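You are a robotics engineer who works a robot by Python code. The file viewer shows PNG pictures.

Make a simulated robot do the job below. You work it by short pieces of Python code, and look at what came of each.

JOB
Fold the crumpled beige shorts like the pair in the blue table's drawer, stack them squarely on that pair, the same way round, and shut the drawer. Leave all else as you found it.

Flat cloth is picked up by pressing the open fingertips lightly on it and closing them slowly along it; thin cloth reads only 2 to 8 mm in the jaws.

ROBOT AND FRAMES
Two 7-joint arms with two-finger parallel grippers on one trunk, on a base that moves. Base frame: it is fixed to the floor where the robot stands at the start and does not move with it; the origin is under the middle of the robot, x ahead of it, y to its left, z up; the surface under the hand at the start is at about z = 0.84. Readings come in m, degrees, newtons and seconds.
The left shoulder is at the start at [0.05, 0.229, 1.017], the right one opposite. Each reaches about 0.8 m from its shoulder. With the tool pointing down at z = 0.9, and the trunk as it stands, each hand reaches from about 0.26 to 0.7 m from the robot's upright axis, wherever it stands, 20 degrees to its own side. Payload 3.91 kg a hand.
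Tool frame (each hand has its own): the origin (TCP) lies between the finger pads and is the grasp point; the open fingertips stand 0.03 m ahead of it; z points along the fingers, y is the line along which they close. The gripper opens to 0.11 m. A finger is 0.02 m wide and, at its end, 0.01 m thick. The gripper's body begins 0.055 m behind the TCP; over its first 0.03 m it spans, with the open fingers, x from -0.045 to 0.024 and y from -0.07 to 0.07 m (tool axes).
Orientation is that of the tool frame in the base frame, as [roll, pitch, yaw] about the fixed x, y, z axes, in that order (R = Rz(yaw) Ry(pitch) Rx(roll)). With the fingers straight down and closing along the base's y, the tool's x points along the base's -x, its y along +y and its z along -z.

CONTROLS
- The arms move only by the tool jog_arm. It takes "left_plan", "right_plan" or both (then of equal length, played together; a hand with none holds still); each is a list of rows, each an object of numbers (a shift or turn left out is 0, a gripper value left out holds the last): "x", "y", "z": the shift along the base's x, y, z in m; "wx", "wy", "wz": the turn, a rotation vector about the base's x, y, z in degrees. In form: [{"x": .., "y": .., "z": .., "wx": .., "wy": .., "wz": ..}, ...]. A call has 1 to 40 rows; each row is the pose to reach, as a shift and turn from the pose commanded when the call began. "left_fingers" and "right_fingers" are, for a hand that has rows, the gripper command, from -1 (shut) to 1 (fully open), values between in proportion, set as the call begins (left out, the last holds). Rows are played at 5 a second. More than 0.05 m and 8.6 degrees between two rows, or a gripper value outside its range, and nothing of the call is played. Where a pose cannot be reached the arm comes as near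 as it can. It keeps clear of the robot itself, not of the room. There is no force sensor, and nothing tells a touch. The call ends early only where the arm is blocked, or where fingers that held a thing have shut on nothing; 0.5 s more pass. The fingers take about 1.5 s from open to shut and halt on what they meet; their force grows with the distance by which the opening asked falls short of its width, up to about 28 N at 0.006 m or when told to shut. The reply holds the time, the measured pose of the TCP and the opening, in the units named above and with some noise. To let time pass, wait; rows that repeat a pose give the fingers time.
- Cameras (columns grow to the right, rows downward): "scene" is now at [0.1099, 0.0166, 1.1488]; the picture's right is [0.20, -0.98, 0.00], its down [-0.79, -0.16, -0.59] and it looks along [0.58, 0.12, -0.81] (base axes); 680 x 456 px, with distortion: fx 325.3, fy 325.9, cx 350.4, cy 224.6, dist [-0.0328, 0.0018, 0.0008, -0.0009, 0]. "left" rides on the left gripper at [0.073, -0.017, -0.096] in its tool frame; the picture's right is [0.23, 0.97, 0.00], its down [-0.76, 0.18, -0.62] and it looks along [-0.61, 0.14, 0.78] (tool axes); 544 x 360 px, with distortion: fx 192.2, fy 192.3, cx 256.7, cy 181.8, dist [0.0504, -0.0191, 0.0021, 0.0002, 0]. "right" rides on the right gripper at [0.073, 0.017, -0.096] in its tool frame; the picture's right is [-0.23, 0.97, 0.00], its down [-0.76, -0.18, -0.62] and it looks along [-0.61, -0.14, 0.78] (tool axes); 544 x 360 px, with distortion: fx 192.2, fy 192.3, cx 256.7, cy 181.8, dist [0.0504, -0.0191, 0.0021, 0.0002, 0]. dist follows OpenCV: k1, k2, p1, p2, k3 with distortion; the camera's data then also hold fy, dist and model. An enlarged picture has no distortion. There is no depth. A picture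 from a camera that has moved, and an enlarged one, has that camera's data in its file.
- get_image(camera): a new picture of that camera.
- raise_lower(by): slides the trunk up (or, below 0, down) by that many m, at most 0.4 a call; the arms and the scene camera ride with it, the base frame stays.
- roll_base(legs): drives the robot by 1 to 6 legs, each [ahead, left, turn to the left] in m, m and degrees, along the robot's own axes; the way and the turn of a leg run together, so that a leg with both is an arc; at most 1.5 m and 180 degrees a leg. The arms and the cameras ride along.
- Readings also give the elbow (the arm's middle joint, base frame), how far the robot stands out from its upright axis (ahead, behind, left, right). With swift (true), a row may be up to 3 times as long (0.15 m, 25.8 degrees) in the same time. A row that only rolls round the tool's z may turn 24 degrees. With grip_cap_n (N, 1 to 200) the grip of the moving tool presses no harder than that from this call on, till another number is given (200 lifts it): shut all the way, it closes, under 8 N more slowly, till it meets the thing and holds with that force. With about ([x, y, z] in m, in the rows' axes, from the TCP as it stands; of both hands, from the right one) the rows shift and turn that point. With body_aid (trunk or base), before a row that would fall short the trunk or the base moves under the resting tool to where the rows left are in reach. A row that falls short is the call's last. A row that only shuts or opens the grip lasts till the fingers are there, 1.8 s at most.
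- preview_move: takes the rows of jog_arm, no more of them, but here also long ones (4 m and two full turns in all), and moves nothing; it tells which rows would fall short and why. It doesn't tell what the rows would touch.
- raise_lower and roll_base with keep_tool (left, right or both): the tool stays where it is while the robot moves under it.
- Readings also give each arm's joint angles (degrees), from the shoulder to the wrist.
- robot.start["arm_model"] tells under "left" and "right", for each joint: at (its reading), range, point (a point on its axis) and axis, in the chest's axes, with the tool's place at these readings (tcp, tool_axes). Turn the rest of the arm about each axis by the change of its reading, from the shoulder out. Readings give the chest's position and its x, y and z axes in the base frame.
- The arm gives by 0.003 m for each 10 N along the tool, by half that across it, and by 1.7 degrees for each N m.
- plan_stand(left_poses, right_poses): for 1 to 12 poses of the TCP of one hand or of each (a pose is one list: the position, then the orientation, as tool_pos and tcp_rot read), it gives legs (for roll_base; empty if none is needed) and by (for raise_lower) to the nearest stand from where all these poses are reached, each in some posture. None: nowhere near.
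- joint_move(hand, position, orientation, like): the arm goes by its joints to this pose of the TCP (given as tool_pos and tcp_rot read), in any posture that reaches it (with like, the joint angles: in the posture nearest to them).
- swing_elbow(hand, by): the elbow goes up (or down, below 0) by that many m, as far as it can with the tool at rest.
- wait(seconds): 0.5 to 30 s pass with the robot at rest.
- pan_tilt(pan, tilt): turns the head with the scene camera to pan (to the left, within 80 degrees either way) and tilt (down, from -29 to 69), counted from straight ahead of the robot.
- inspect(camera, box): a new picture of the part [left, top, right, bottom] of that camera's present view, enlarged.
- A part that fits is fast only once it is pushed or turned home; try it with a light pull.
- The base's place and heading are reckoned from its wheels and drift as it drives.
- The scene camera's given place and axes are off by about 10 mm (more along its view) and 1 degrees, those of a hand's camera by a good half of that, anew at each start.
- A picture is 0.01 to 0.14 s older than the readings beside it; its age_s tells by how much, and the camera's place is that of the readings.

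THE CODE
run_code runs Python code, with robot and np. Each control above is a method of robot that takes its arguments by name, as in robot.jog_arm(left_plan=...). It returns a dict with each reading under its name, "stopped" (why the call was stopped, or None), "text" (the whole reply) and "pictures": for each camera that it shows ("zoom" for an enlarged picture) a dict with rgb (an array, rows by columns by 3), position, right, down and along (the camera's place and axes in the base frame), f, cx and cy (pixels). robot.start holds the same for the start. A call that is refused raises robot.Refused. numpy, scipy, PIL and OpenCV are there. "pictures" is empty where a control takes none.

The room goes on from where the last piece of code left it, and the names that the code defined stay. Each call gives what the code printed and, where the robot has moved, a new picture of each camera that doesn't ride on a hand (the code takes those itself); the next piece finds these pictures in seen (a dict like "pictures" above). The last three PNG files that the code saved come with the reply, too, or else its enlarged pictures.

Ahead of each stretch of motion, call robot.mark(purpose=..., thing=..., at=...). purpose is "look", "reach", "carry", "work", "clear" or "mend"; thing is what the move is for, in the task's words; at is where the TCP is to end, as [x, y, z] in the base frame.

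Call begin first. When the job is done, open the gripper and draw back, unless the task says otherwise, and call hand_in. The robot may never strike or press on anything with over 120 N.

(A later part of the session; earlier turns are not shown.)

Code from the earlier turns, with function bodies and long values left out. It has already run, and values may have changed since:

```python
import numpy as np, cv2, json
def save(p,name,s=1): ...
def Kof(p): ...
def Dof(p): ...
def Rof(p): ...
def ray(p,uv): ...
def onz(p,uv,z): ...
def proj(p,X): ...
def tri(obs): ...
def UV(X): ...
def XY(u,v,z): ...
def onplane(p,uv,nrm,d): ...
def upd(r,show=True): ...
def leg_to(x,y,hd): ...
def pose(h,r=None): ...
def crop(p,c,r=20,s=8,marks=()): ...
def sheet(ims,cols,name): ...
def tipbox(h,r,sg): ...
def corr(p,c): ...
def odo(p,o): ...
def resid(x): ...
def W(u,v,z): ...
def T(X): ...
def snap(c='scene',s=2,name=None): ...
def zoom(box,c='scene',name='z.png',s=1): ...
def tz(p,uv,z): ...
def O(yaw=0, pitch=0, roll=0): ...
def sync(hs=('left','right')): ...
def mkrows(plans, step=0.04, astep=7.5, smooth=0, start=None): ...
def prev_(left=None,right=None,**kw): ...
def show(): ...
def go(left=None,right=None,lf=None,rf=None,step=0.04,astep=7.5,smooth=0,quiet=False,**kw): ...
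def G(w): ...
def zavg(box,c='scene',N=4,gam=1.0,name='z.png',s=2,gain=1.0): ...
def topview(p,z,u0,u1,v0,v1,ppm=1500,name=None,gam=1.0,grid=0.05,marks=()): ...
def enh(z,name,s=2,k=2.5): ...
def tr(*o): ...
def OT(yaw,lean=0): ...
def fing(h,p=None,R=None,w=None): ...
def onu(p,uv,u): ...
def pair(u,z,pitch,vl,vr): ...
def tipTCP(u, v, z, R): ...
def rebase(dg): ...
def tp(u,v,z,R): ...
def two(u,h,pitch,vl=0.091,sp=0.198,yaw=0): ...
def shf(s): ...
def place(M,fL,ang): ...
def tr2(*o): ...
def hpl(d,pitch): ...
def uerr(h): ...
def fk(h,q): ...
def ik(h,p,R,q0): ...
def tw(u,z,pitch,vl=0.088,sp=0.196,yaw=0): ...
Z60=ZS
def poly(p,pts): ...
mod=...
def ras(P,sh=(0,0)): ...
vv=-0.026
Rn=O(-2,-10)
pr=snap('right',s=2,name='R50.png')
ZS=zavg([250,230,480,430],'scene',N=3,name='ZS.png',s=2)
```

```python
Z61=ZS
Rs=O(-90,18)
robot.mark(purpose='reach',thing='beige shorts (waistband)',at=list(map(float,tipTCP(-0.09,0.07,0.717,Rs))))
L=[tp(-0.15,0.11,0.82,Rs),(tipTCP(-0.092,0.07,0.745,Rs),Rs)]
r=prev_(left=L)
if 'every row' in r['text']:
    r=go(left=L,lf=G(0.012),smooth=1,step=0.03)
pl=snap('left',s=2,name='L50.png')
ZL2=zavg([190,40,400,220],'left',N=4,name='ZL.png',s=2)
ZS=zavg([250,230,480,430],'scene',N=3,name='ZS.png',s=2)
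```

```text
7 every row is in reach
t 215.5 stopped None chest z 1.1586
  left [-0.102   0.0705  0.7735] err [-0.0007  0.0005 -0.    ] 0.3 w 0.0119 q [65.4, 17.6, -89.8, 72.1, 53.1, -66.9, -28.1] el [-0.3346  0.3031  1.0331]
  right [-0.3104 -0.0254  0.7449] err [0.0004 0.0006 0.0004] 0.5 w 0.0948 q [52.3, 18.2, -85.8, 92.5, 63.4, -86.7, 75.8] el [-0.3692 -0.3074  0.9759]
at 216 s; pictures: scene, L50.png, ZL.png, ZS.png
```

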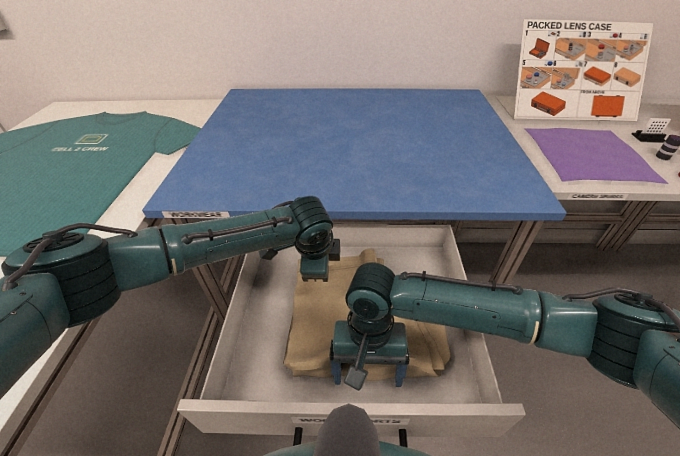

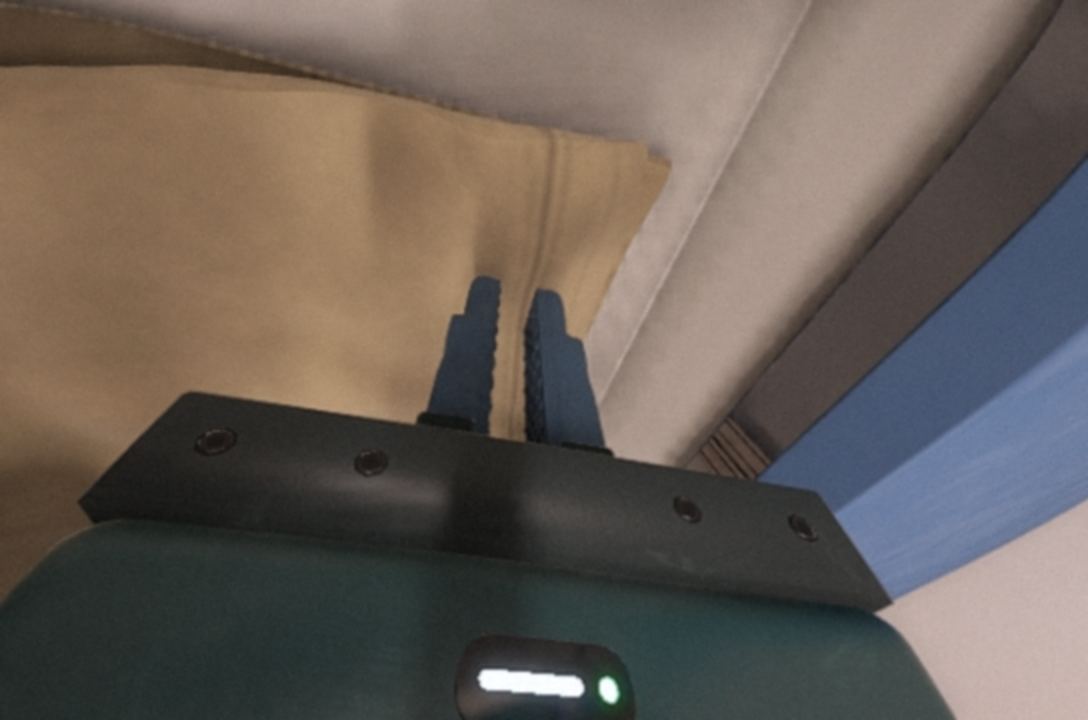

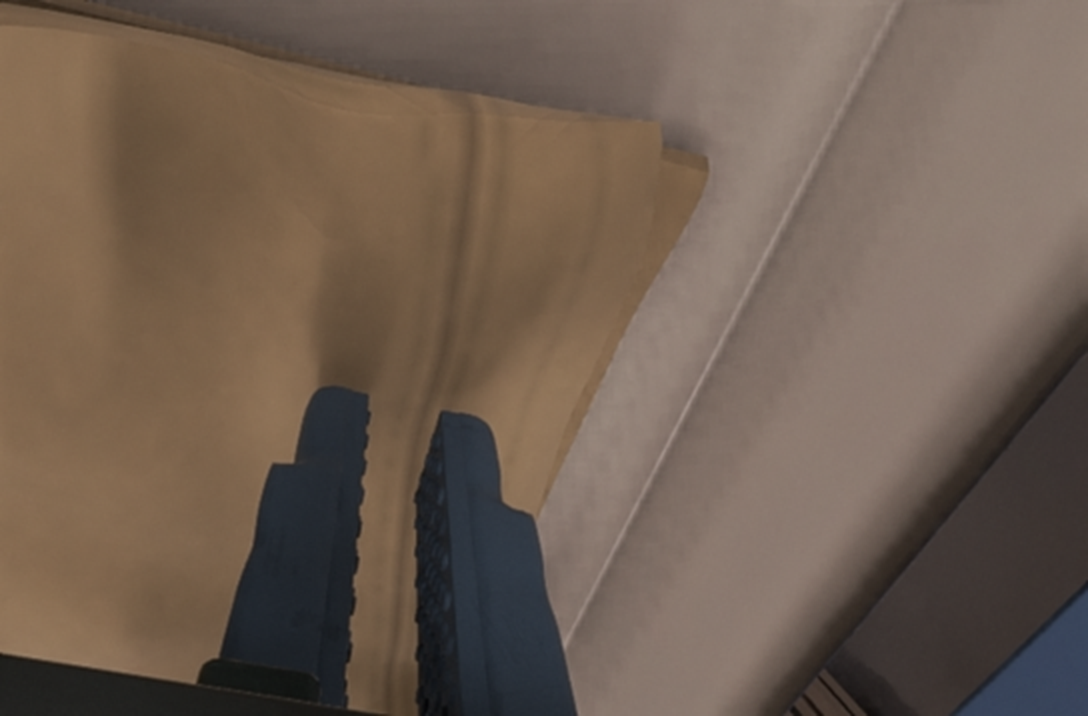

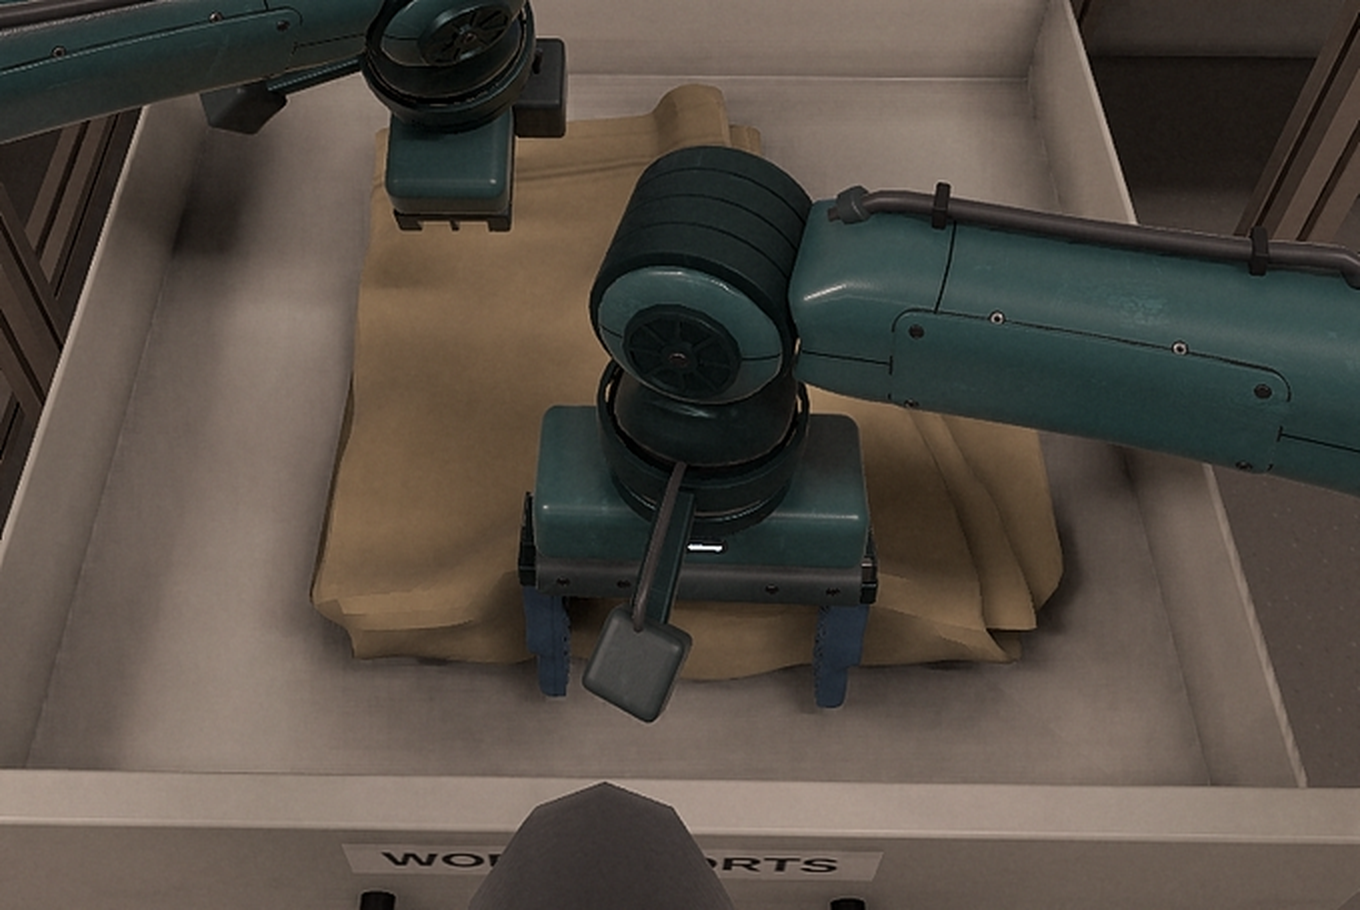

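```python
a=tr2((Z61,(376,133)),(ZL2,(660,123)))
b=tr2((Z61,(402,114)),(ZL2,(707,160)))
c=tr2((Z61,(374,190)),(ZL2,(474,100)))
for z in (0.705,0.71,0.715,0.72): print(z,tz(ZL2,(660/2,123/2),z),tz(ZL2,(707/2,162/2),z))
print('floor/back wall',tz(ZL2,(800/2,188/2),0.697),tz(Z61,(400/2,76/2),0.697))
print(T(ZL2['position']))
```

```text
[-0.0395  0.1306  0.7137] [-0.3  0.8  1.5  1.3]
[-0.0065  0.1229  0.6907] [-0.1  0.8  1.5  0.9]
[-0.0809  0.1271  0.7173] [-1.4  1.6  3.   5.5]
0.705 [-0.0342  0.1299  0.705 ] [-0.0185  0.1246  0.705 ]
0.71 [-0.0377  0.1305  0.71  ] [-0.0225  0.1253  0.71  ]
0.715 [-0.0412  0.131   0.715 ] [-0.0265  0.126   0.715 ]
0.72 [-0.0447  0.1315  0.72  ] [-0.0305  0.1267  0.72  ]
floor/back wall [0.0179 0.1221 0.697 ] [0.0169 0.1257 0.697 ]
[-0.147   0.1471  0.8661]
at 216 s; pictures: none, as the robot has not moved
```

```python
robot.mark(purpose='work',thing='beige shorts (smooth the top flap)',at=list(map(float,tipTCP(-0.072,0.07,0.716,Rs))))
r=go(left=[(tipTCP(-0.09,0.07,0.724,Rs),Rs),(tipTCP(-0.09,0.07,0.7155,Rs),Rs,2)],step=0.012)
ZL3=zavg([190,40,400,220],'left',N=4,name='ZL.png',s=2)
print(T(ZL3['position']))
print(tr2((ZL2,(660,123)),(ZL3,(660,123))) if False else '')
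```

```text
t 216.6 stopped None chest z 1.1595
  left [-0.0992  0.0697  0.7506] err [ 0.     -0.0003  0.0066] 0.4 w 0.0117 q [63.9, 15.6, -91.6, 67.3, 52.9, -63.3, -29.0] el [-0.3362  0.2928  1.0251]
  right [-0.3108 -0.0256  0.7453] err [-0.      0.0004  0.0008] 0.5 w 0.0948 q [52.2, 18.1, -85.9, 92.4, 63.4, -86.6, 75.7] el [-0.3692 -0.3074  0.9759]
[-0.1448  0.1466  0.8431]
at 217 s; pictures: scene, ZL.png
```

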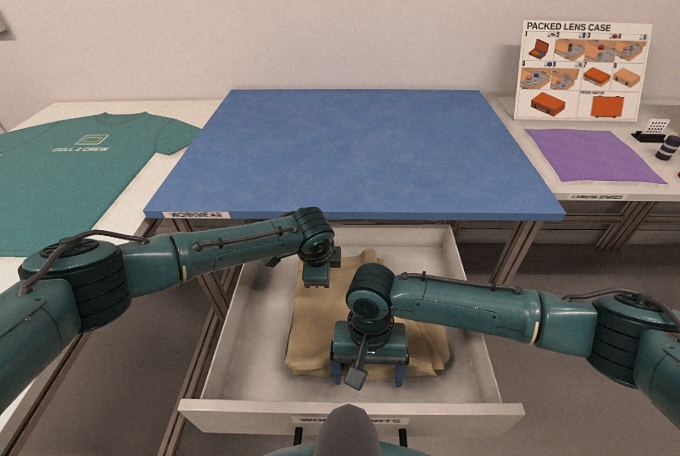

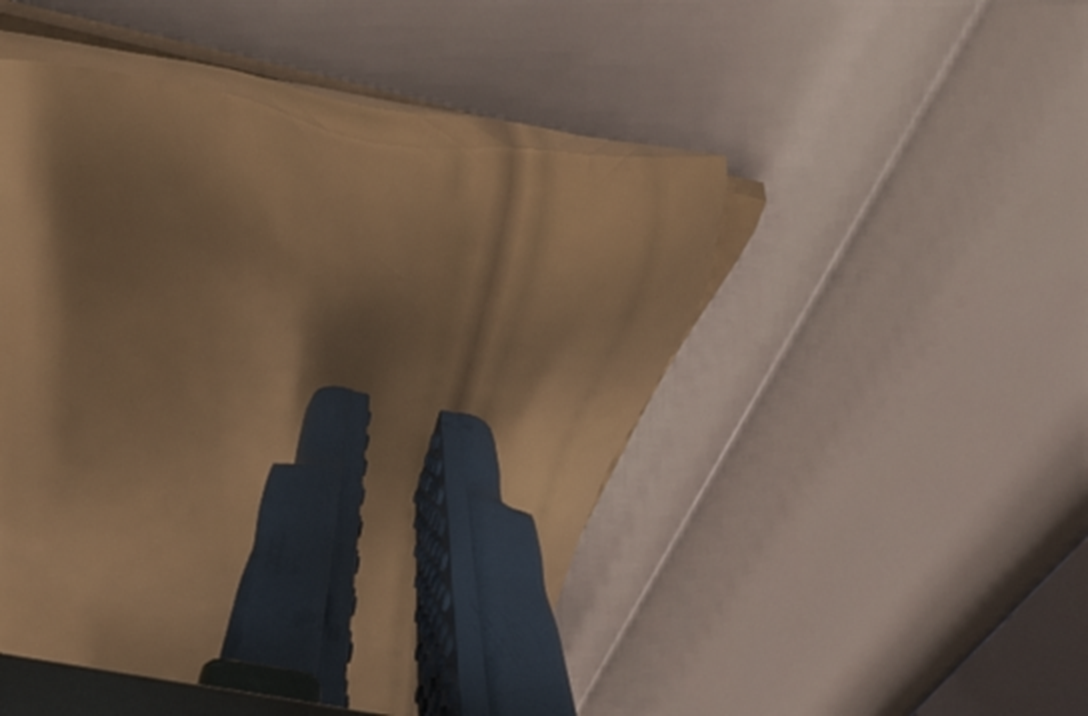

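```python
r=go(left=[(tipTCP(-0.09,0.07,0.7213,Rs),Rs,2),(tipTCP(-0.072,0.068,0.7208,Rs),Rs,4)])
ZL4=zavg([190,40,400,220],'left',N=3,name='ZL.png',s=2)
ZS=zavg([250,230,480,430],'scene',N=3,name='ZS.png',s=2)
pr=snap('right',s=2,name='R50.png')
```

```text
t 218.2 stopped None chest z 1.1591
  left [-0.0827  0.0683  0.7512] err [-0.0015  0.0003  0.0019] 0.4 w 0.0121 q [64.4, 13.2, -90.5, 61.7, 54.8, -62.6, -32.8] el [-0.3322  0.2795  1.026 ]
  right [-0.3102 -0.0257  0.745 ] err [0.0006 0.0003 0.0005] 0.5 w 0.0948 q [52.2, 18.1, -85.9, 92.5, 63.4, -86.6, 75.8] el [-0.3692 -0.3074  0.9759]
at 218 s; pictures: scene, ZL.png, ZS.png, R50.png
```

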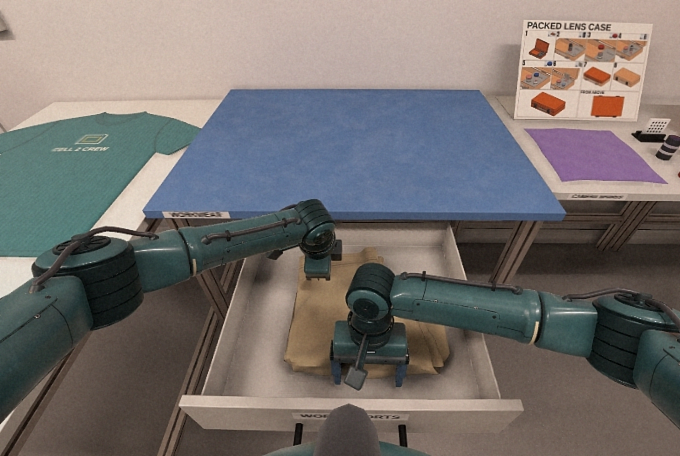

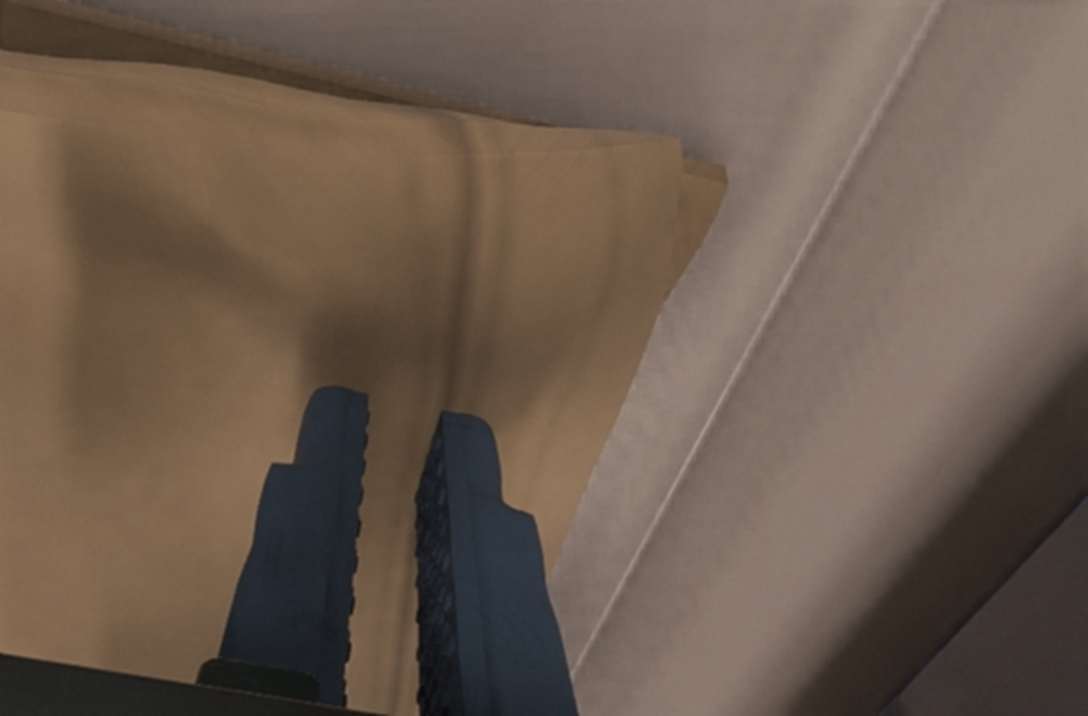

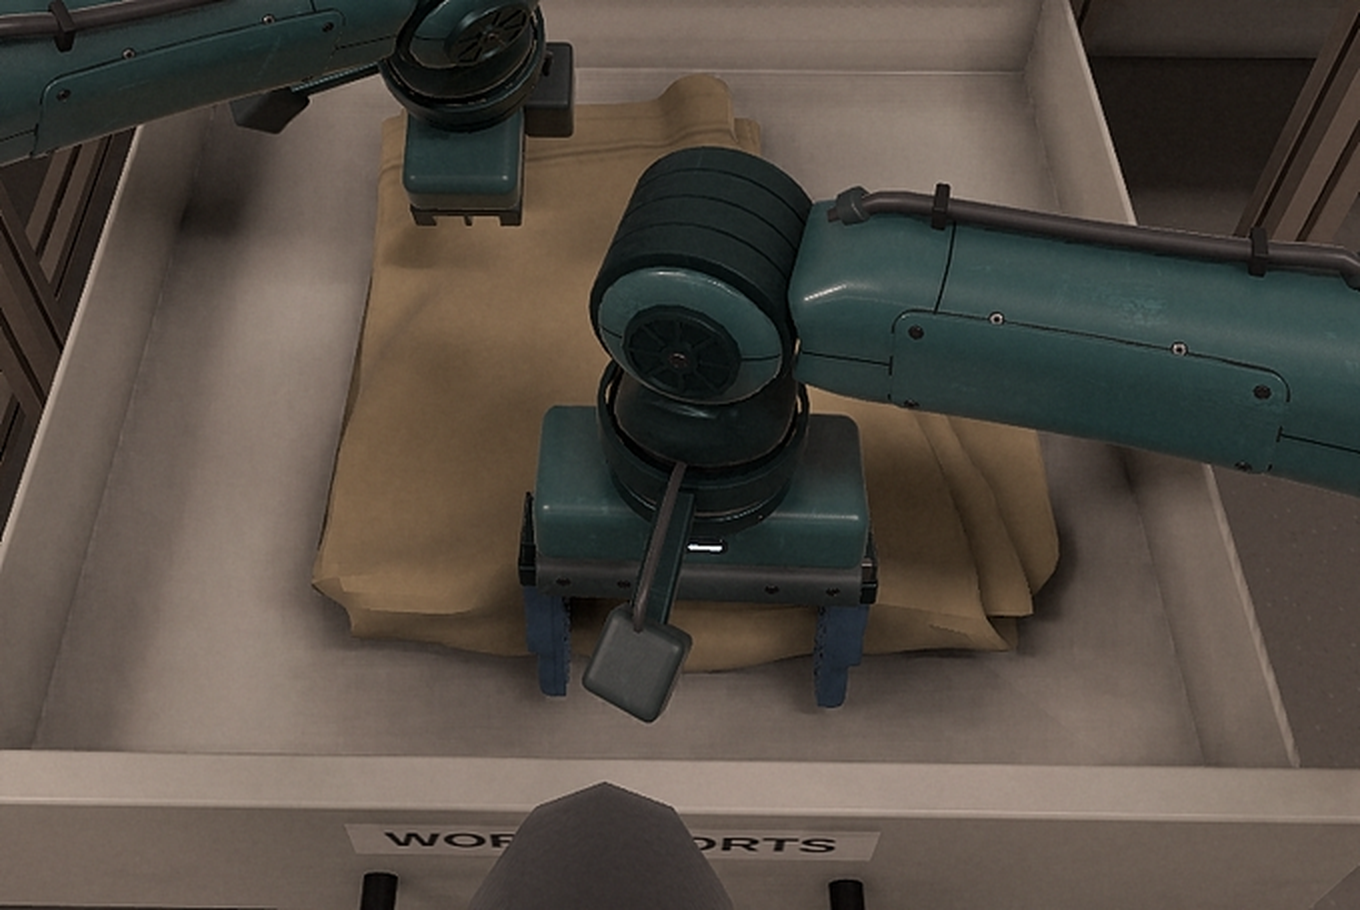

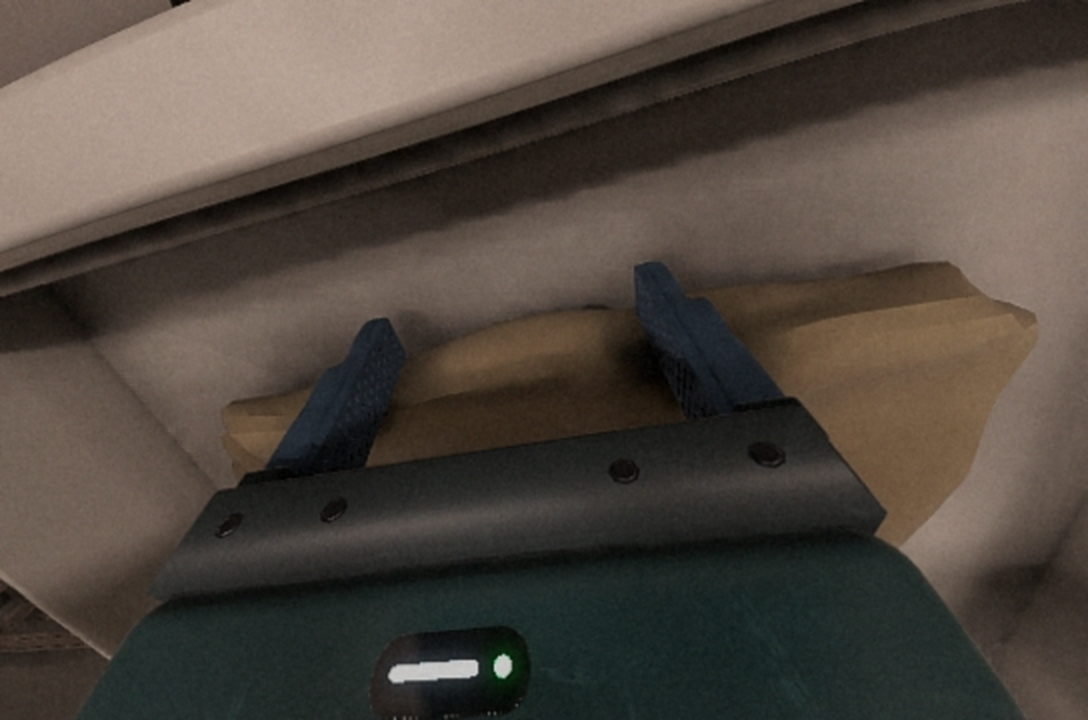

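```python
robot.mark(purpose='clear',thing='beige shorts',at=list(map(float,tp(-0.28,-0.25,0.87,O(10,0))[0])))
L=[(tipTCP(-0.075,0.07,0.745,Rs),Rs,2),(*tp(-0.11,0.085,0.80,Rs),3),(*tp(-0.17,0.15,0.85,Rs),3),(*tp(-0.30,0.19,0.86,O(-90,15)),5)]
R_=[(*tp(-0.309,vv,0.718,Rn),2),(*tp(-0.311,vv,0.745,Rn),2),(*tp(-0.315,vv-0.01,0.82,O(-2,-8)),3),(*tp(-0.28,-0.25,0.87,O(10,0)),6)]
r=prev_(L,R_)
if 'every row' in r['text']:
    r=go(L,R_)
ZS=zavg([250,230,480,430],'scene',N=5,name='ZS.png',s=2)
pl=snap('left',s=2,name='L50.png')
pr=snap('right',s=2,name='R50.png')
```

```text
14 every row is in reach
t 221.5 stopped None chest z 1.1577
  left [-0.3081  0.1903  0.8888] err [-0.0003  0.0003 -0.0002] 0.3 w 0.0119 q [70.1, 57.8, -88.9, 135.6, 56.6, -83.6, -10.7] el [-0.4363  0.4794  1.0959]
  right [-0.2796 -0.2499  0.9006] err [0.0004 0.0001 0.0006] 0.2 w 0.0948 q [62.2, 61.2, -71.1, 121.0, 75.8, -91.6, 47.3] el [-0.4578 -0.4926  1.086 ]
at 221 s; pictures: scene, ZS.png, L50.png, R50.png
```

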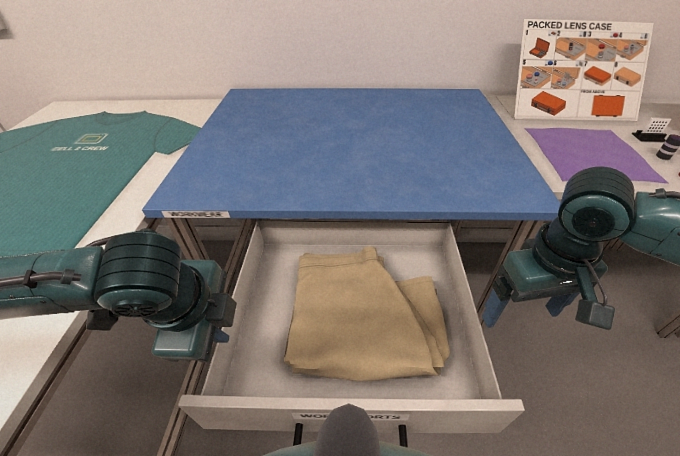

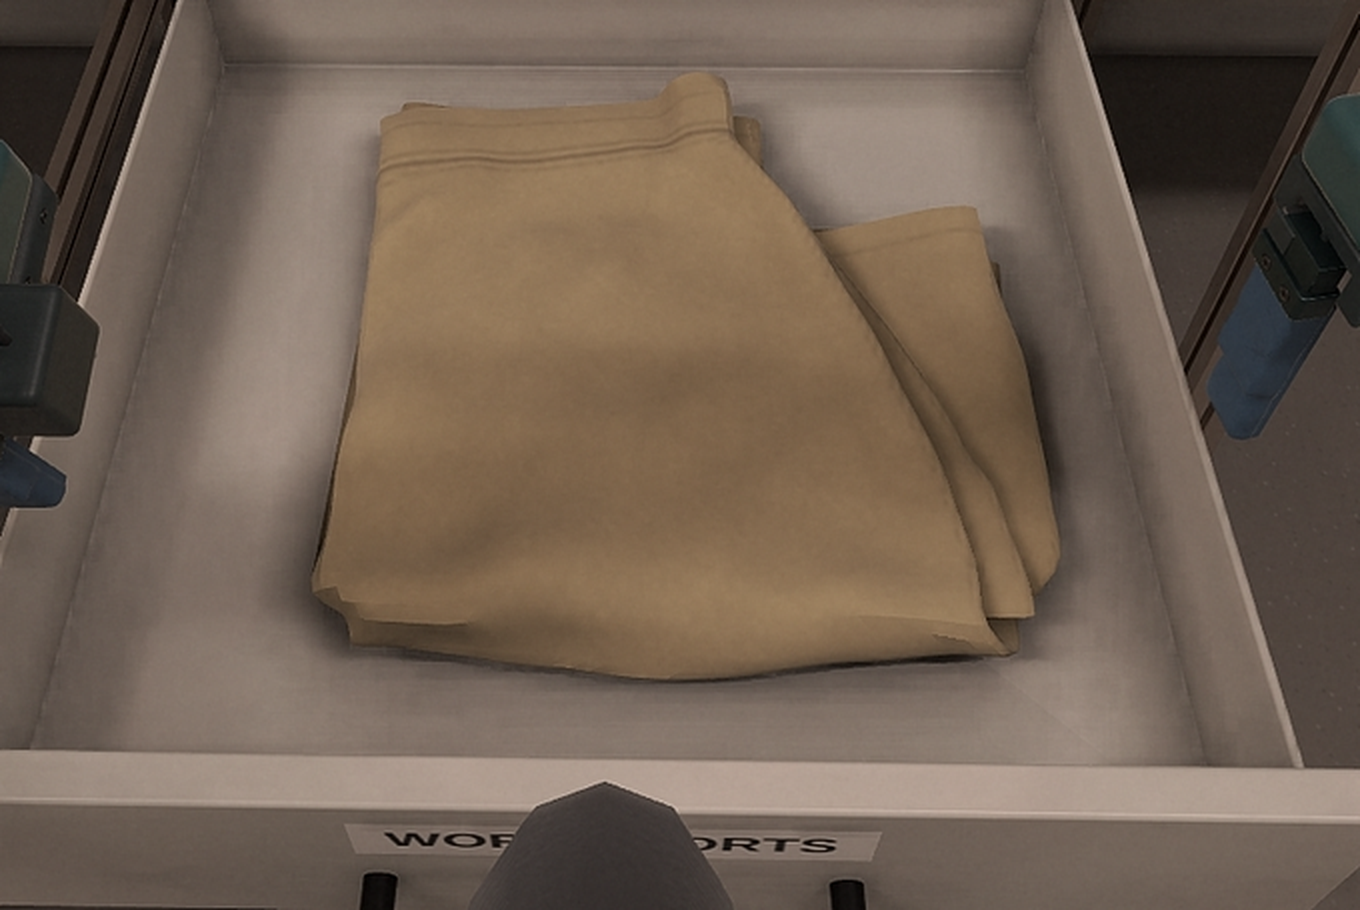

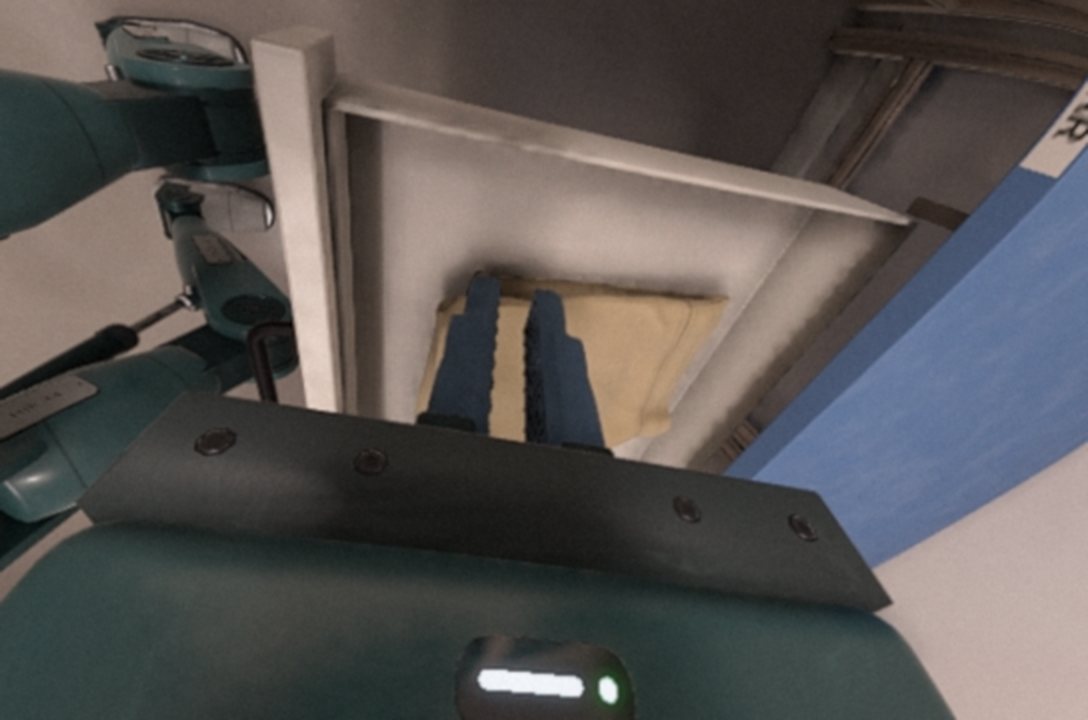

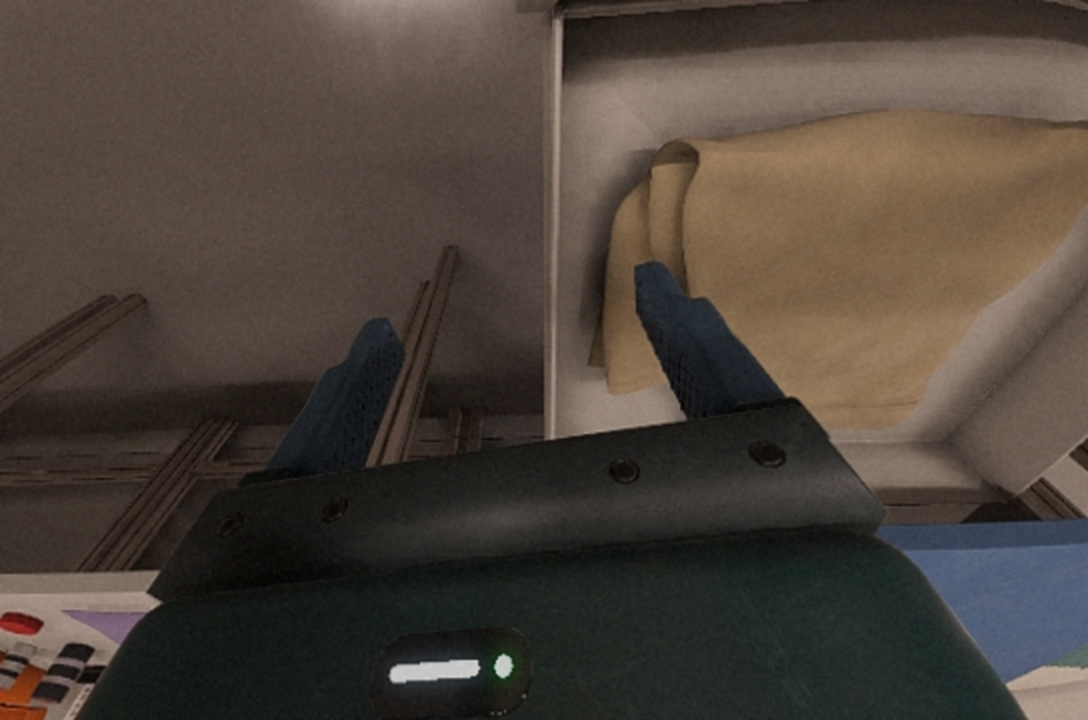

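```python
Z62=ZS
def q(p,x,y,z): return tz(p,(x/2,y/2),z)
d1=q(Z62,405,103,.712)-q(Z60,400,120,.712); d2=q(Z62,757,119,.712)-q(Z60,757,134,.712); d3=q(Z62,999,264,.70)-q(Z60,1001,281,.70)
dd=q(Z62,600,758,.805)-q(Z60,600,779,.805)
print('model shift',d1,d2,d3,'drawer',dd)
mod2=mod+np.mean([d1,d2,d3],0)[:2]
mine2=poly(Z62,[(381,118,.716),(460,106,.718),(648,100,.72),(680,76,.738),(722,77,.74),(735,143,.735),(818,232,.725),(976,208,.732),(1000,300,.725),(1025,365,.735),(1060,560,.735),(1032,616,.735),(1015,654,.727),(850,666,.72),(680,680,.718),(500,660,.72),(352,643,.724),(313,590,.735),(340,450,.728),(368,270,.724)])
A,B=ras(mine2),ras(mod2)
ca=np.array(np.nonzero(A)).mean(1); cb=np.array(np.nonzero(B)).mean(1)
print('areas',A.sum(),B.sum(),'IoU',(A&B).sum()/(A|B).sum(),'share on model',(A&B).sum()/A.sum(),'centre off mm',ca-cb)
print(np.round(mine2,3)); print(np.round(mod2,3))
tr2((Z62,(976,208)),(pr,(610,393)))
tr2((Z62,(1032,616)),(pr,(652,166)))
_=topview(Z62,0.718,-0.37,0.04,-0.25,0.22,ppm=2200,name='tv.png',marks=[np.vstack([mod2,mod2[:1]])])
zr=zavg([280,40,480,220],'right',N=5,name='ZR.png',s=2,gam=0.8)
```

```text
model shift [ 0.0106 -0.0015  0.    ] [ 0.0091 -0.0003  0.    ] [ 0.009  -0.0001  0.    ] drawer [ 0.0057  0.0002 -0.    ]
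areas 76250 71214 IoU 0.8600169019058791 share on model 0.8942032786885246 centre off mm [14.2154 -0.6796]
[[-0.032  0.128]
 [-0.025  0.087]
 [-0.021 -0.013]
 [-0.02  -0.03 ]
 [-0.023 -0.051]
 [-0.063 -0.056]
 [-0.11  -0.095]
 [-0.1   -0.171]
 [-0.148 -0.176]
 [-0.188 -0.177]
 [-0.276 -0.174]
 [-0.298 -0.159]
 [-0.309 -0.152]
 [-0.311 -0.089]
 [-0.316 -0.023]
 [-0.31   0.047]
 [-0.306  0.104]
 [-0.29   0.12 ]
 [-0.227  0.12 ]
 [-0.133  0.121]]
[[-0.019  0.118]
 [-0.026 -0.071]
 [-0.069 -0.074]
 [-0.097 -0.09 ]
 [-0.097 -0.167]
 [-0.109 -0.171]
 [-0.108 -0.187]
 [-0.258 -0.165]
 [-0.293 -0.148]
 [-0.281  0.125]]
[-0.0999 -0.1712  0.7297] [-0.3  1.4 -0.1  0.8]
[-0.2938 -0.1625  0.7228] [0.8 1.8 0.2 1.1]
at 221 s; pictures: tv.png, ZR.png
```

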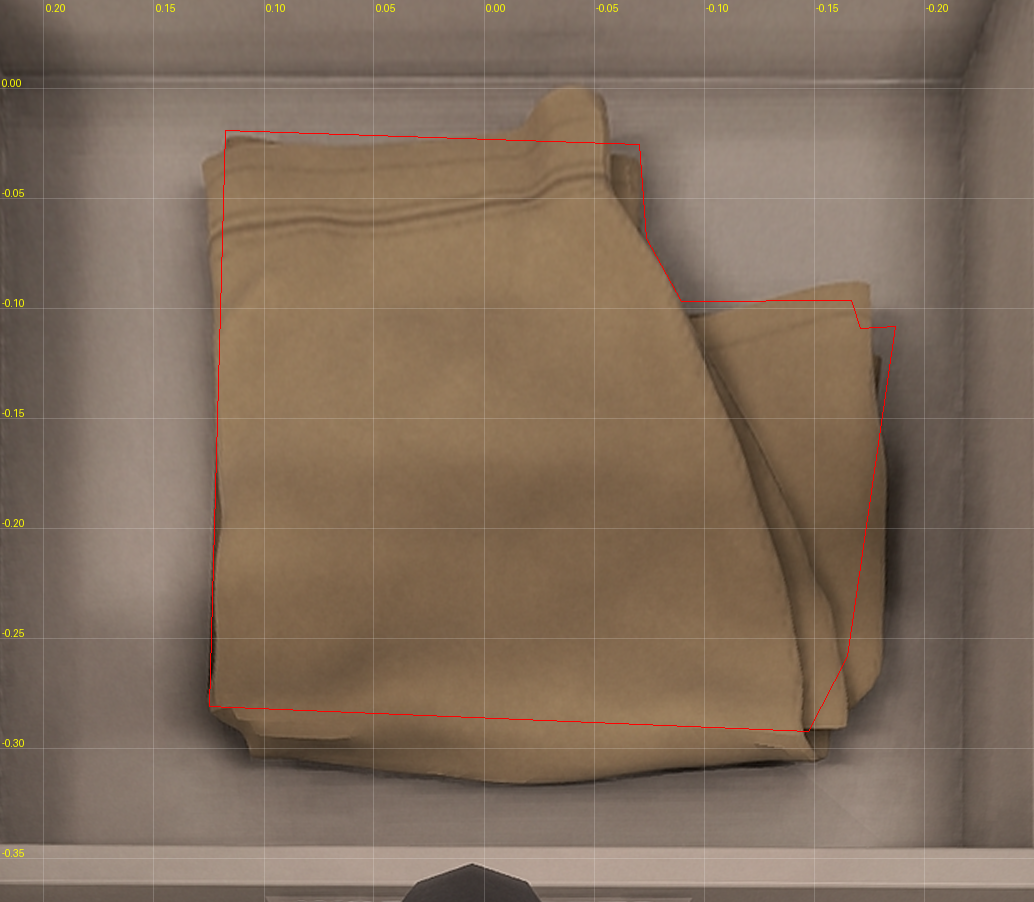

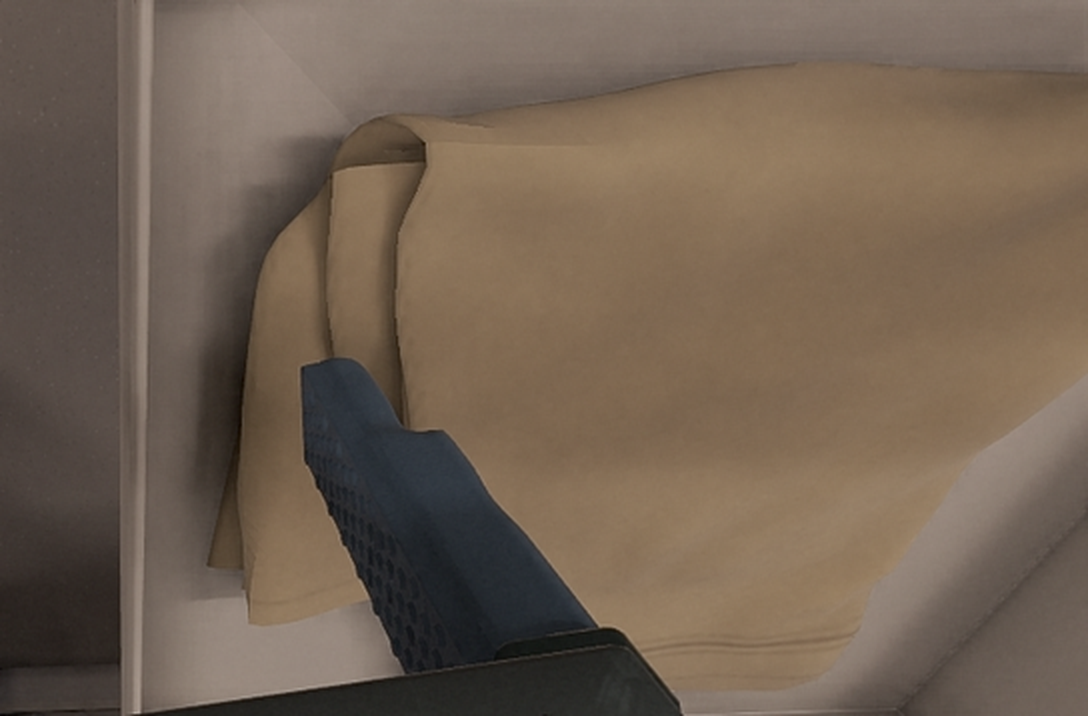

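```python
def pf(u,z,p,v=0.05): return tp(u,v,z,O(-90,p))
A=[pf(-0.40,0.85,16,0.11),pf(-0.42,0.815,17,0.075),pf(-0.418,0.775,19,0.06)]
B=[pf(-0.40,0.772,20,0.06),pf(-0.3,0.772,28,0.06),pf(-0.15,0.77,40,0.06),pf(-0.03,0.768,48,0.06),pf(0.003,0.768,48,0.06)]
r=prev_(left=A+B,step=0.03)
```

```text
25 left hand would fall short: row 4, 5, 6 (row 4: joint 4 at its end (1 is at the shoulder); short by 0.023 m and 0.0 degrees; another posture of the arm reaches the last pose; with body_aid the robot looks for a place from which the rows are in reach)
at 221 s; pictures: scene
```

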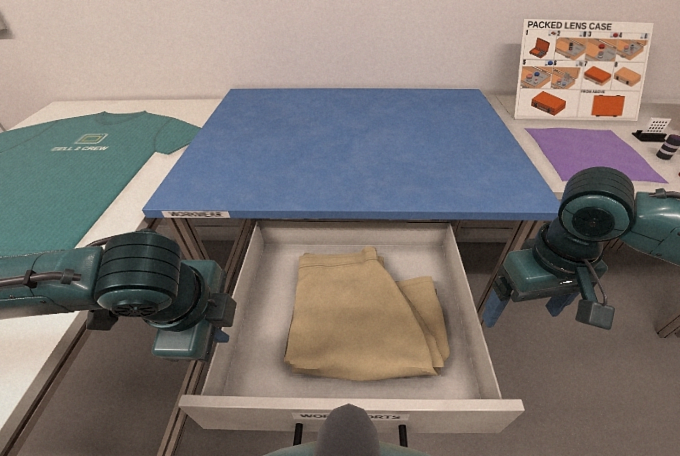

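```python
A=[pf(-0.35,0.845,10,0.09),pf(-0.40,0.828,8,0.04),pf(-0.418,0.81,8,0.03),pf(-0.417,0.778,15,0.03)]
B=[pf(-0.40,0.774,20,0.03),pf(-0.3,0.772,28,0.03),pf(-0.15,0.77,40,0.03),pf(-0.03,0.768,48,0.03),pf(0.003,0.768,48,0.03)]
r=prev_(left=A+B,step=0.03)
```

```text
26 every row is in reach
at 221 s; pictures: scene
```

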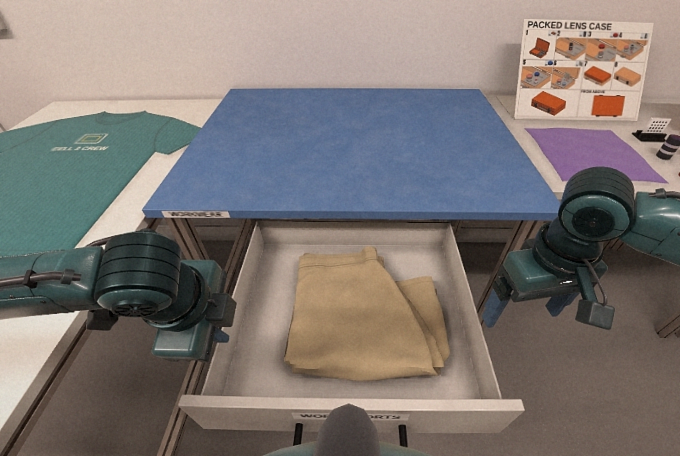

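```python
robot.mark(purpose='reach',thing='drawer',at=list(map(float,A[-1][0])))
r=go(left=A,step=0.03)
if not r['stopped']:
    robot.mark(purpose='work',thing='drawer',at=list(map(float,pf(0.0,0.768,48,0.03)[0])))
    B=[(*pf(-0.398,0.774,20,0.03),2),(*pf(-0.37,0.773,23,0.03),2),pf(-0.3,0.772,28,0.03),pf(-0.15,0.77,40,0.03),pf(-0.07,0.768,46,0.03),(*pf(-0.035,0.768,48,0.03),3)]
    r=go(left=B,step=0.026)
pl=snap('left',s=2,name='L50.png')
ZS=zavg([230,180,480,330],'scene',N=3,name='ZS.png',s=2)
```

```text
t 224.0 stopped None chest z 1.1586
  left [-0.4249  0.03    0.807 ] err [-0.0001  0.      0.    ] 0.0 w 0.0119 q [57.3, 18.4, -105.3, 130.4, 36.4, -98.5, 24.2] el [-0.3587  0.3078  0.992 ]
  right [-0.2798 -0.2498  0.9006] err [0.0002 0.0002 0.0006] 0.1 w 0.0948 q [62.1, 61.1, -71.2, 121.0, 75.6, -91.6, 47.4] el [-0.4575 -0.4929  1.0868]
t 228.2 stopped None chest z 1.1583
  left [-0.0578  0.0302  0.788 ] err [-0.0005  0.0002 -0.0001] 0.3 w 0.0117 q [68.8, 11.9, -105.1, 72.6, 20.4, -57.0, 4.2] el [-0.3231  0.2732  1.0419]
  right [-0.2793 -0.2499  0.9   ] err [0.0007 0.0001 0.    ] 0.1 w 0.0948 q [62.1, 61.0, -71.2, 120.9, 75.6, -91.6, 47.3] el [-0.4577 -0.4927  1.086 ]
at 228 s; pictures: scene, L50.png, ZS.png
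```

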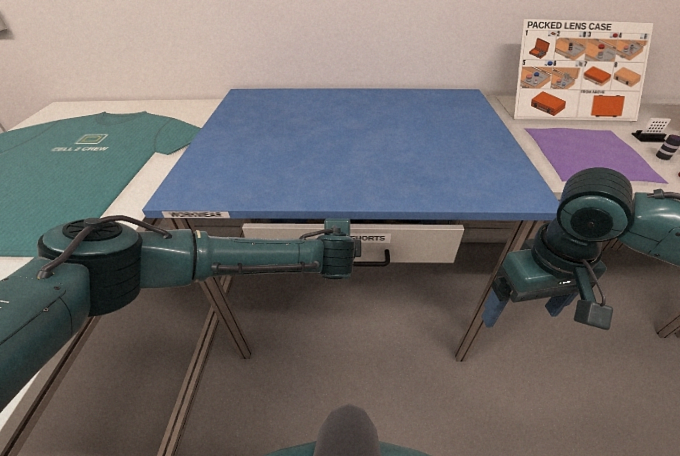

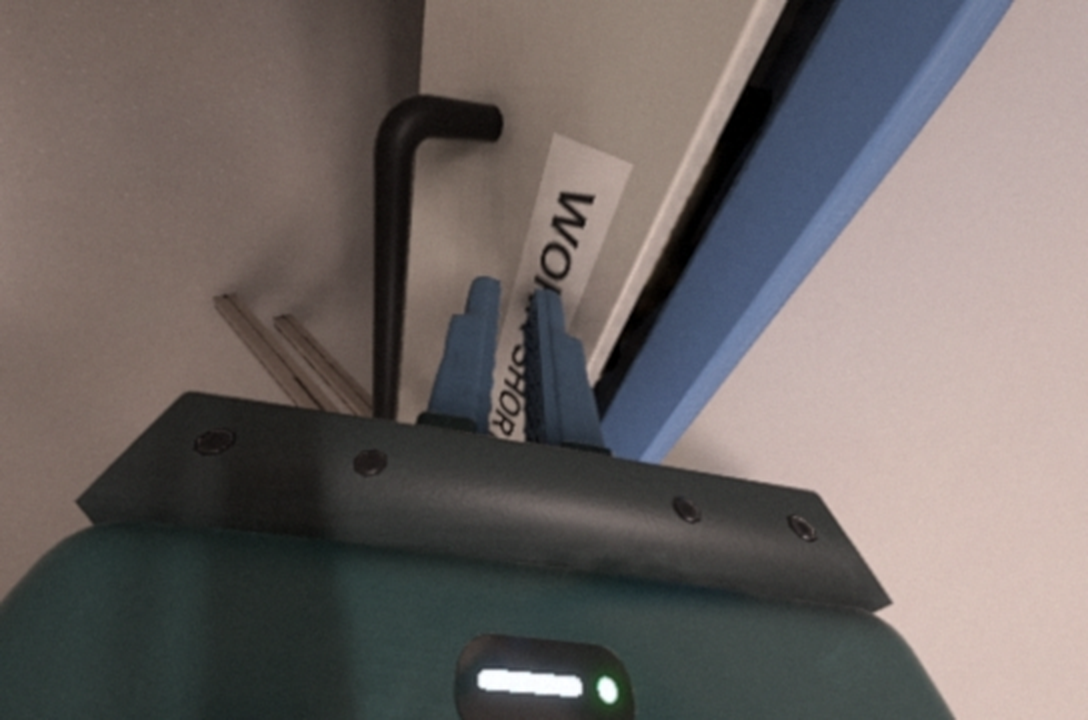

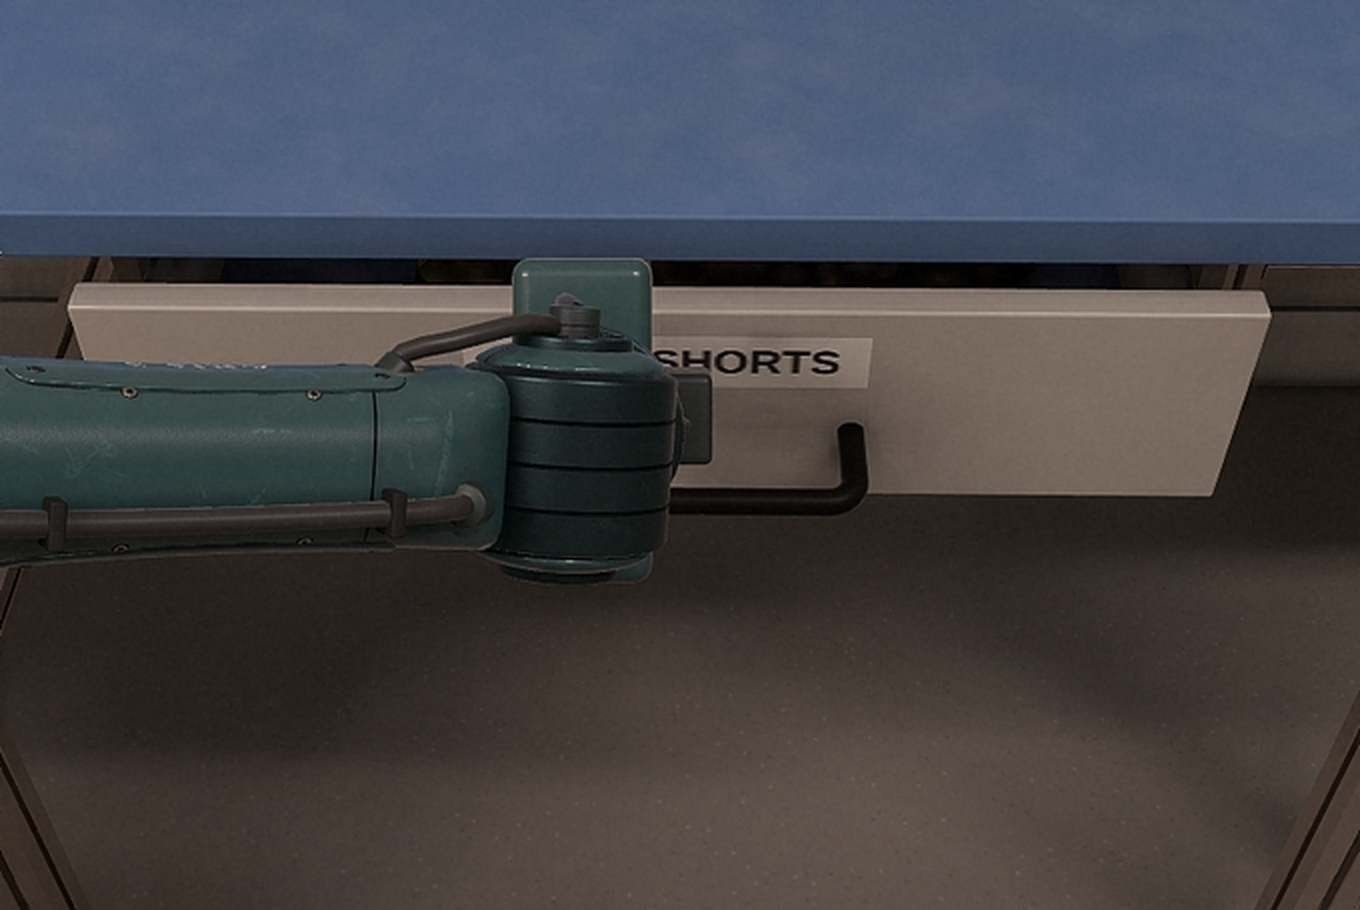

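```python
print('root',q(ZS,851,432,0.733),'top edge',q(ZS,1000,314,0.805))
r=go(left=[(*pf(-0.008,0.768,48,0.03),3),(*pf(0.001,0.768,48,0.03),3)])
ZS=zavg([230,180,480,330],'scene',N=3,name='ZS.png',s=2)
pl=snap('left',s=2,name='L50.png')
```

```text
root [-0.0274 -0.0794  0.733 ] top edge [-0.0273 -0.1343  0.805 ]
t 229.7 stopped None chest z 1.1584
  left [-0.0263  0.0299  0.7885] err [-0.005  -0.0001  0.0004] 0.3 w 0.0106 q [68.8, 8.4, -103.9, 62.6, 23.7, -51.5, -0.8] el [-0.3217  0.2545  1.0421]
  right [-0.2802 -0.2496  0.9007] err [-0.0002  0.0004  0.0007] 0.2 w 0.0948 q [62.2, 61.0, -71.2, 120.9, 75.6, -91.6, 47.3] el [-0.458  -0.4918  1.0859]
at 230 s; pictures: scene, ZS.png, L50.png
```

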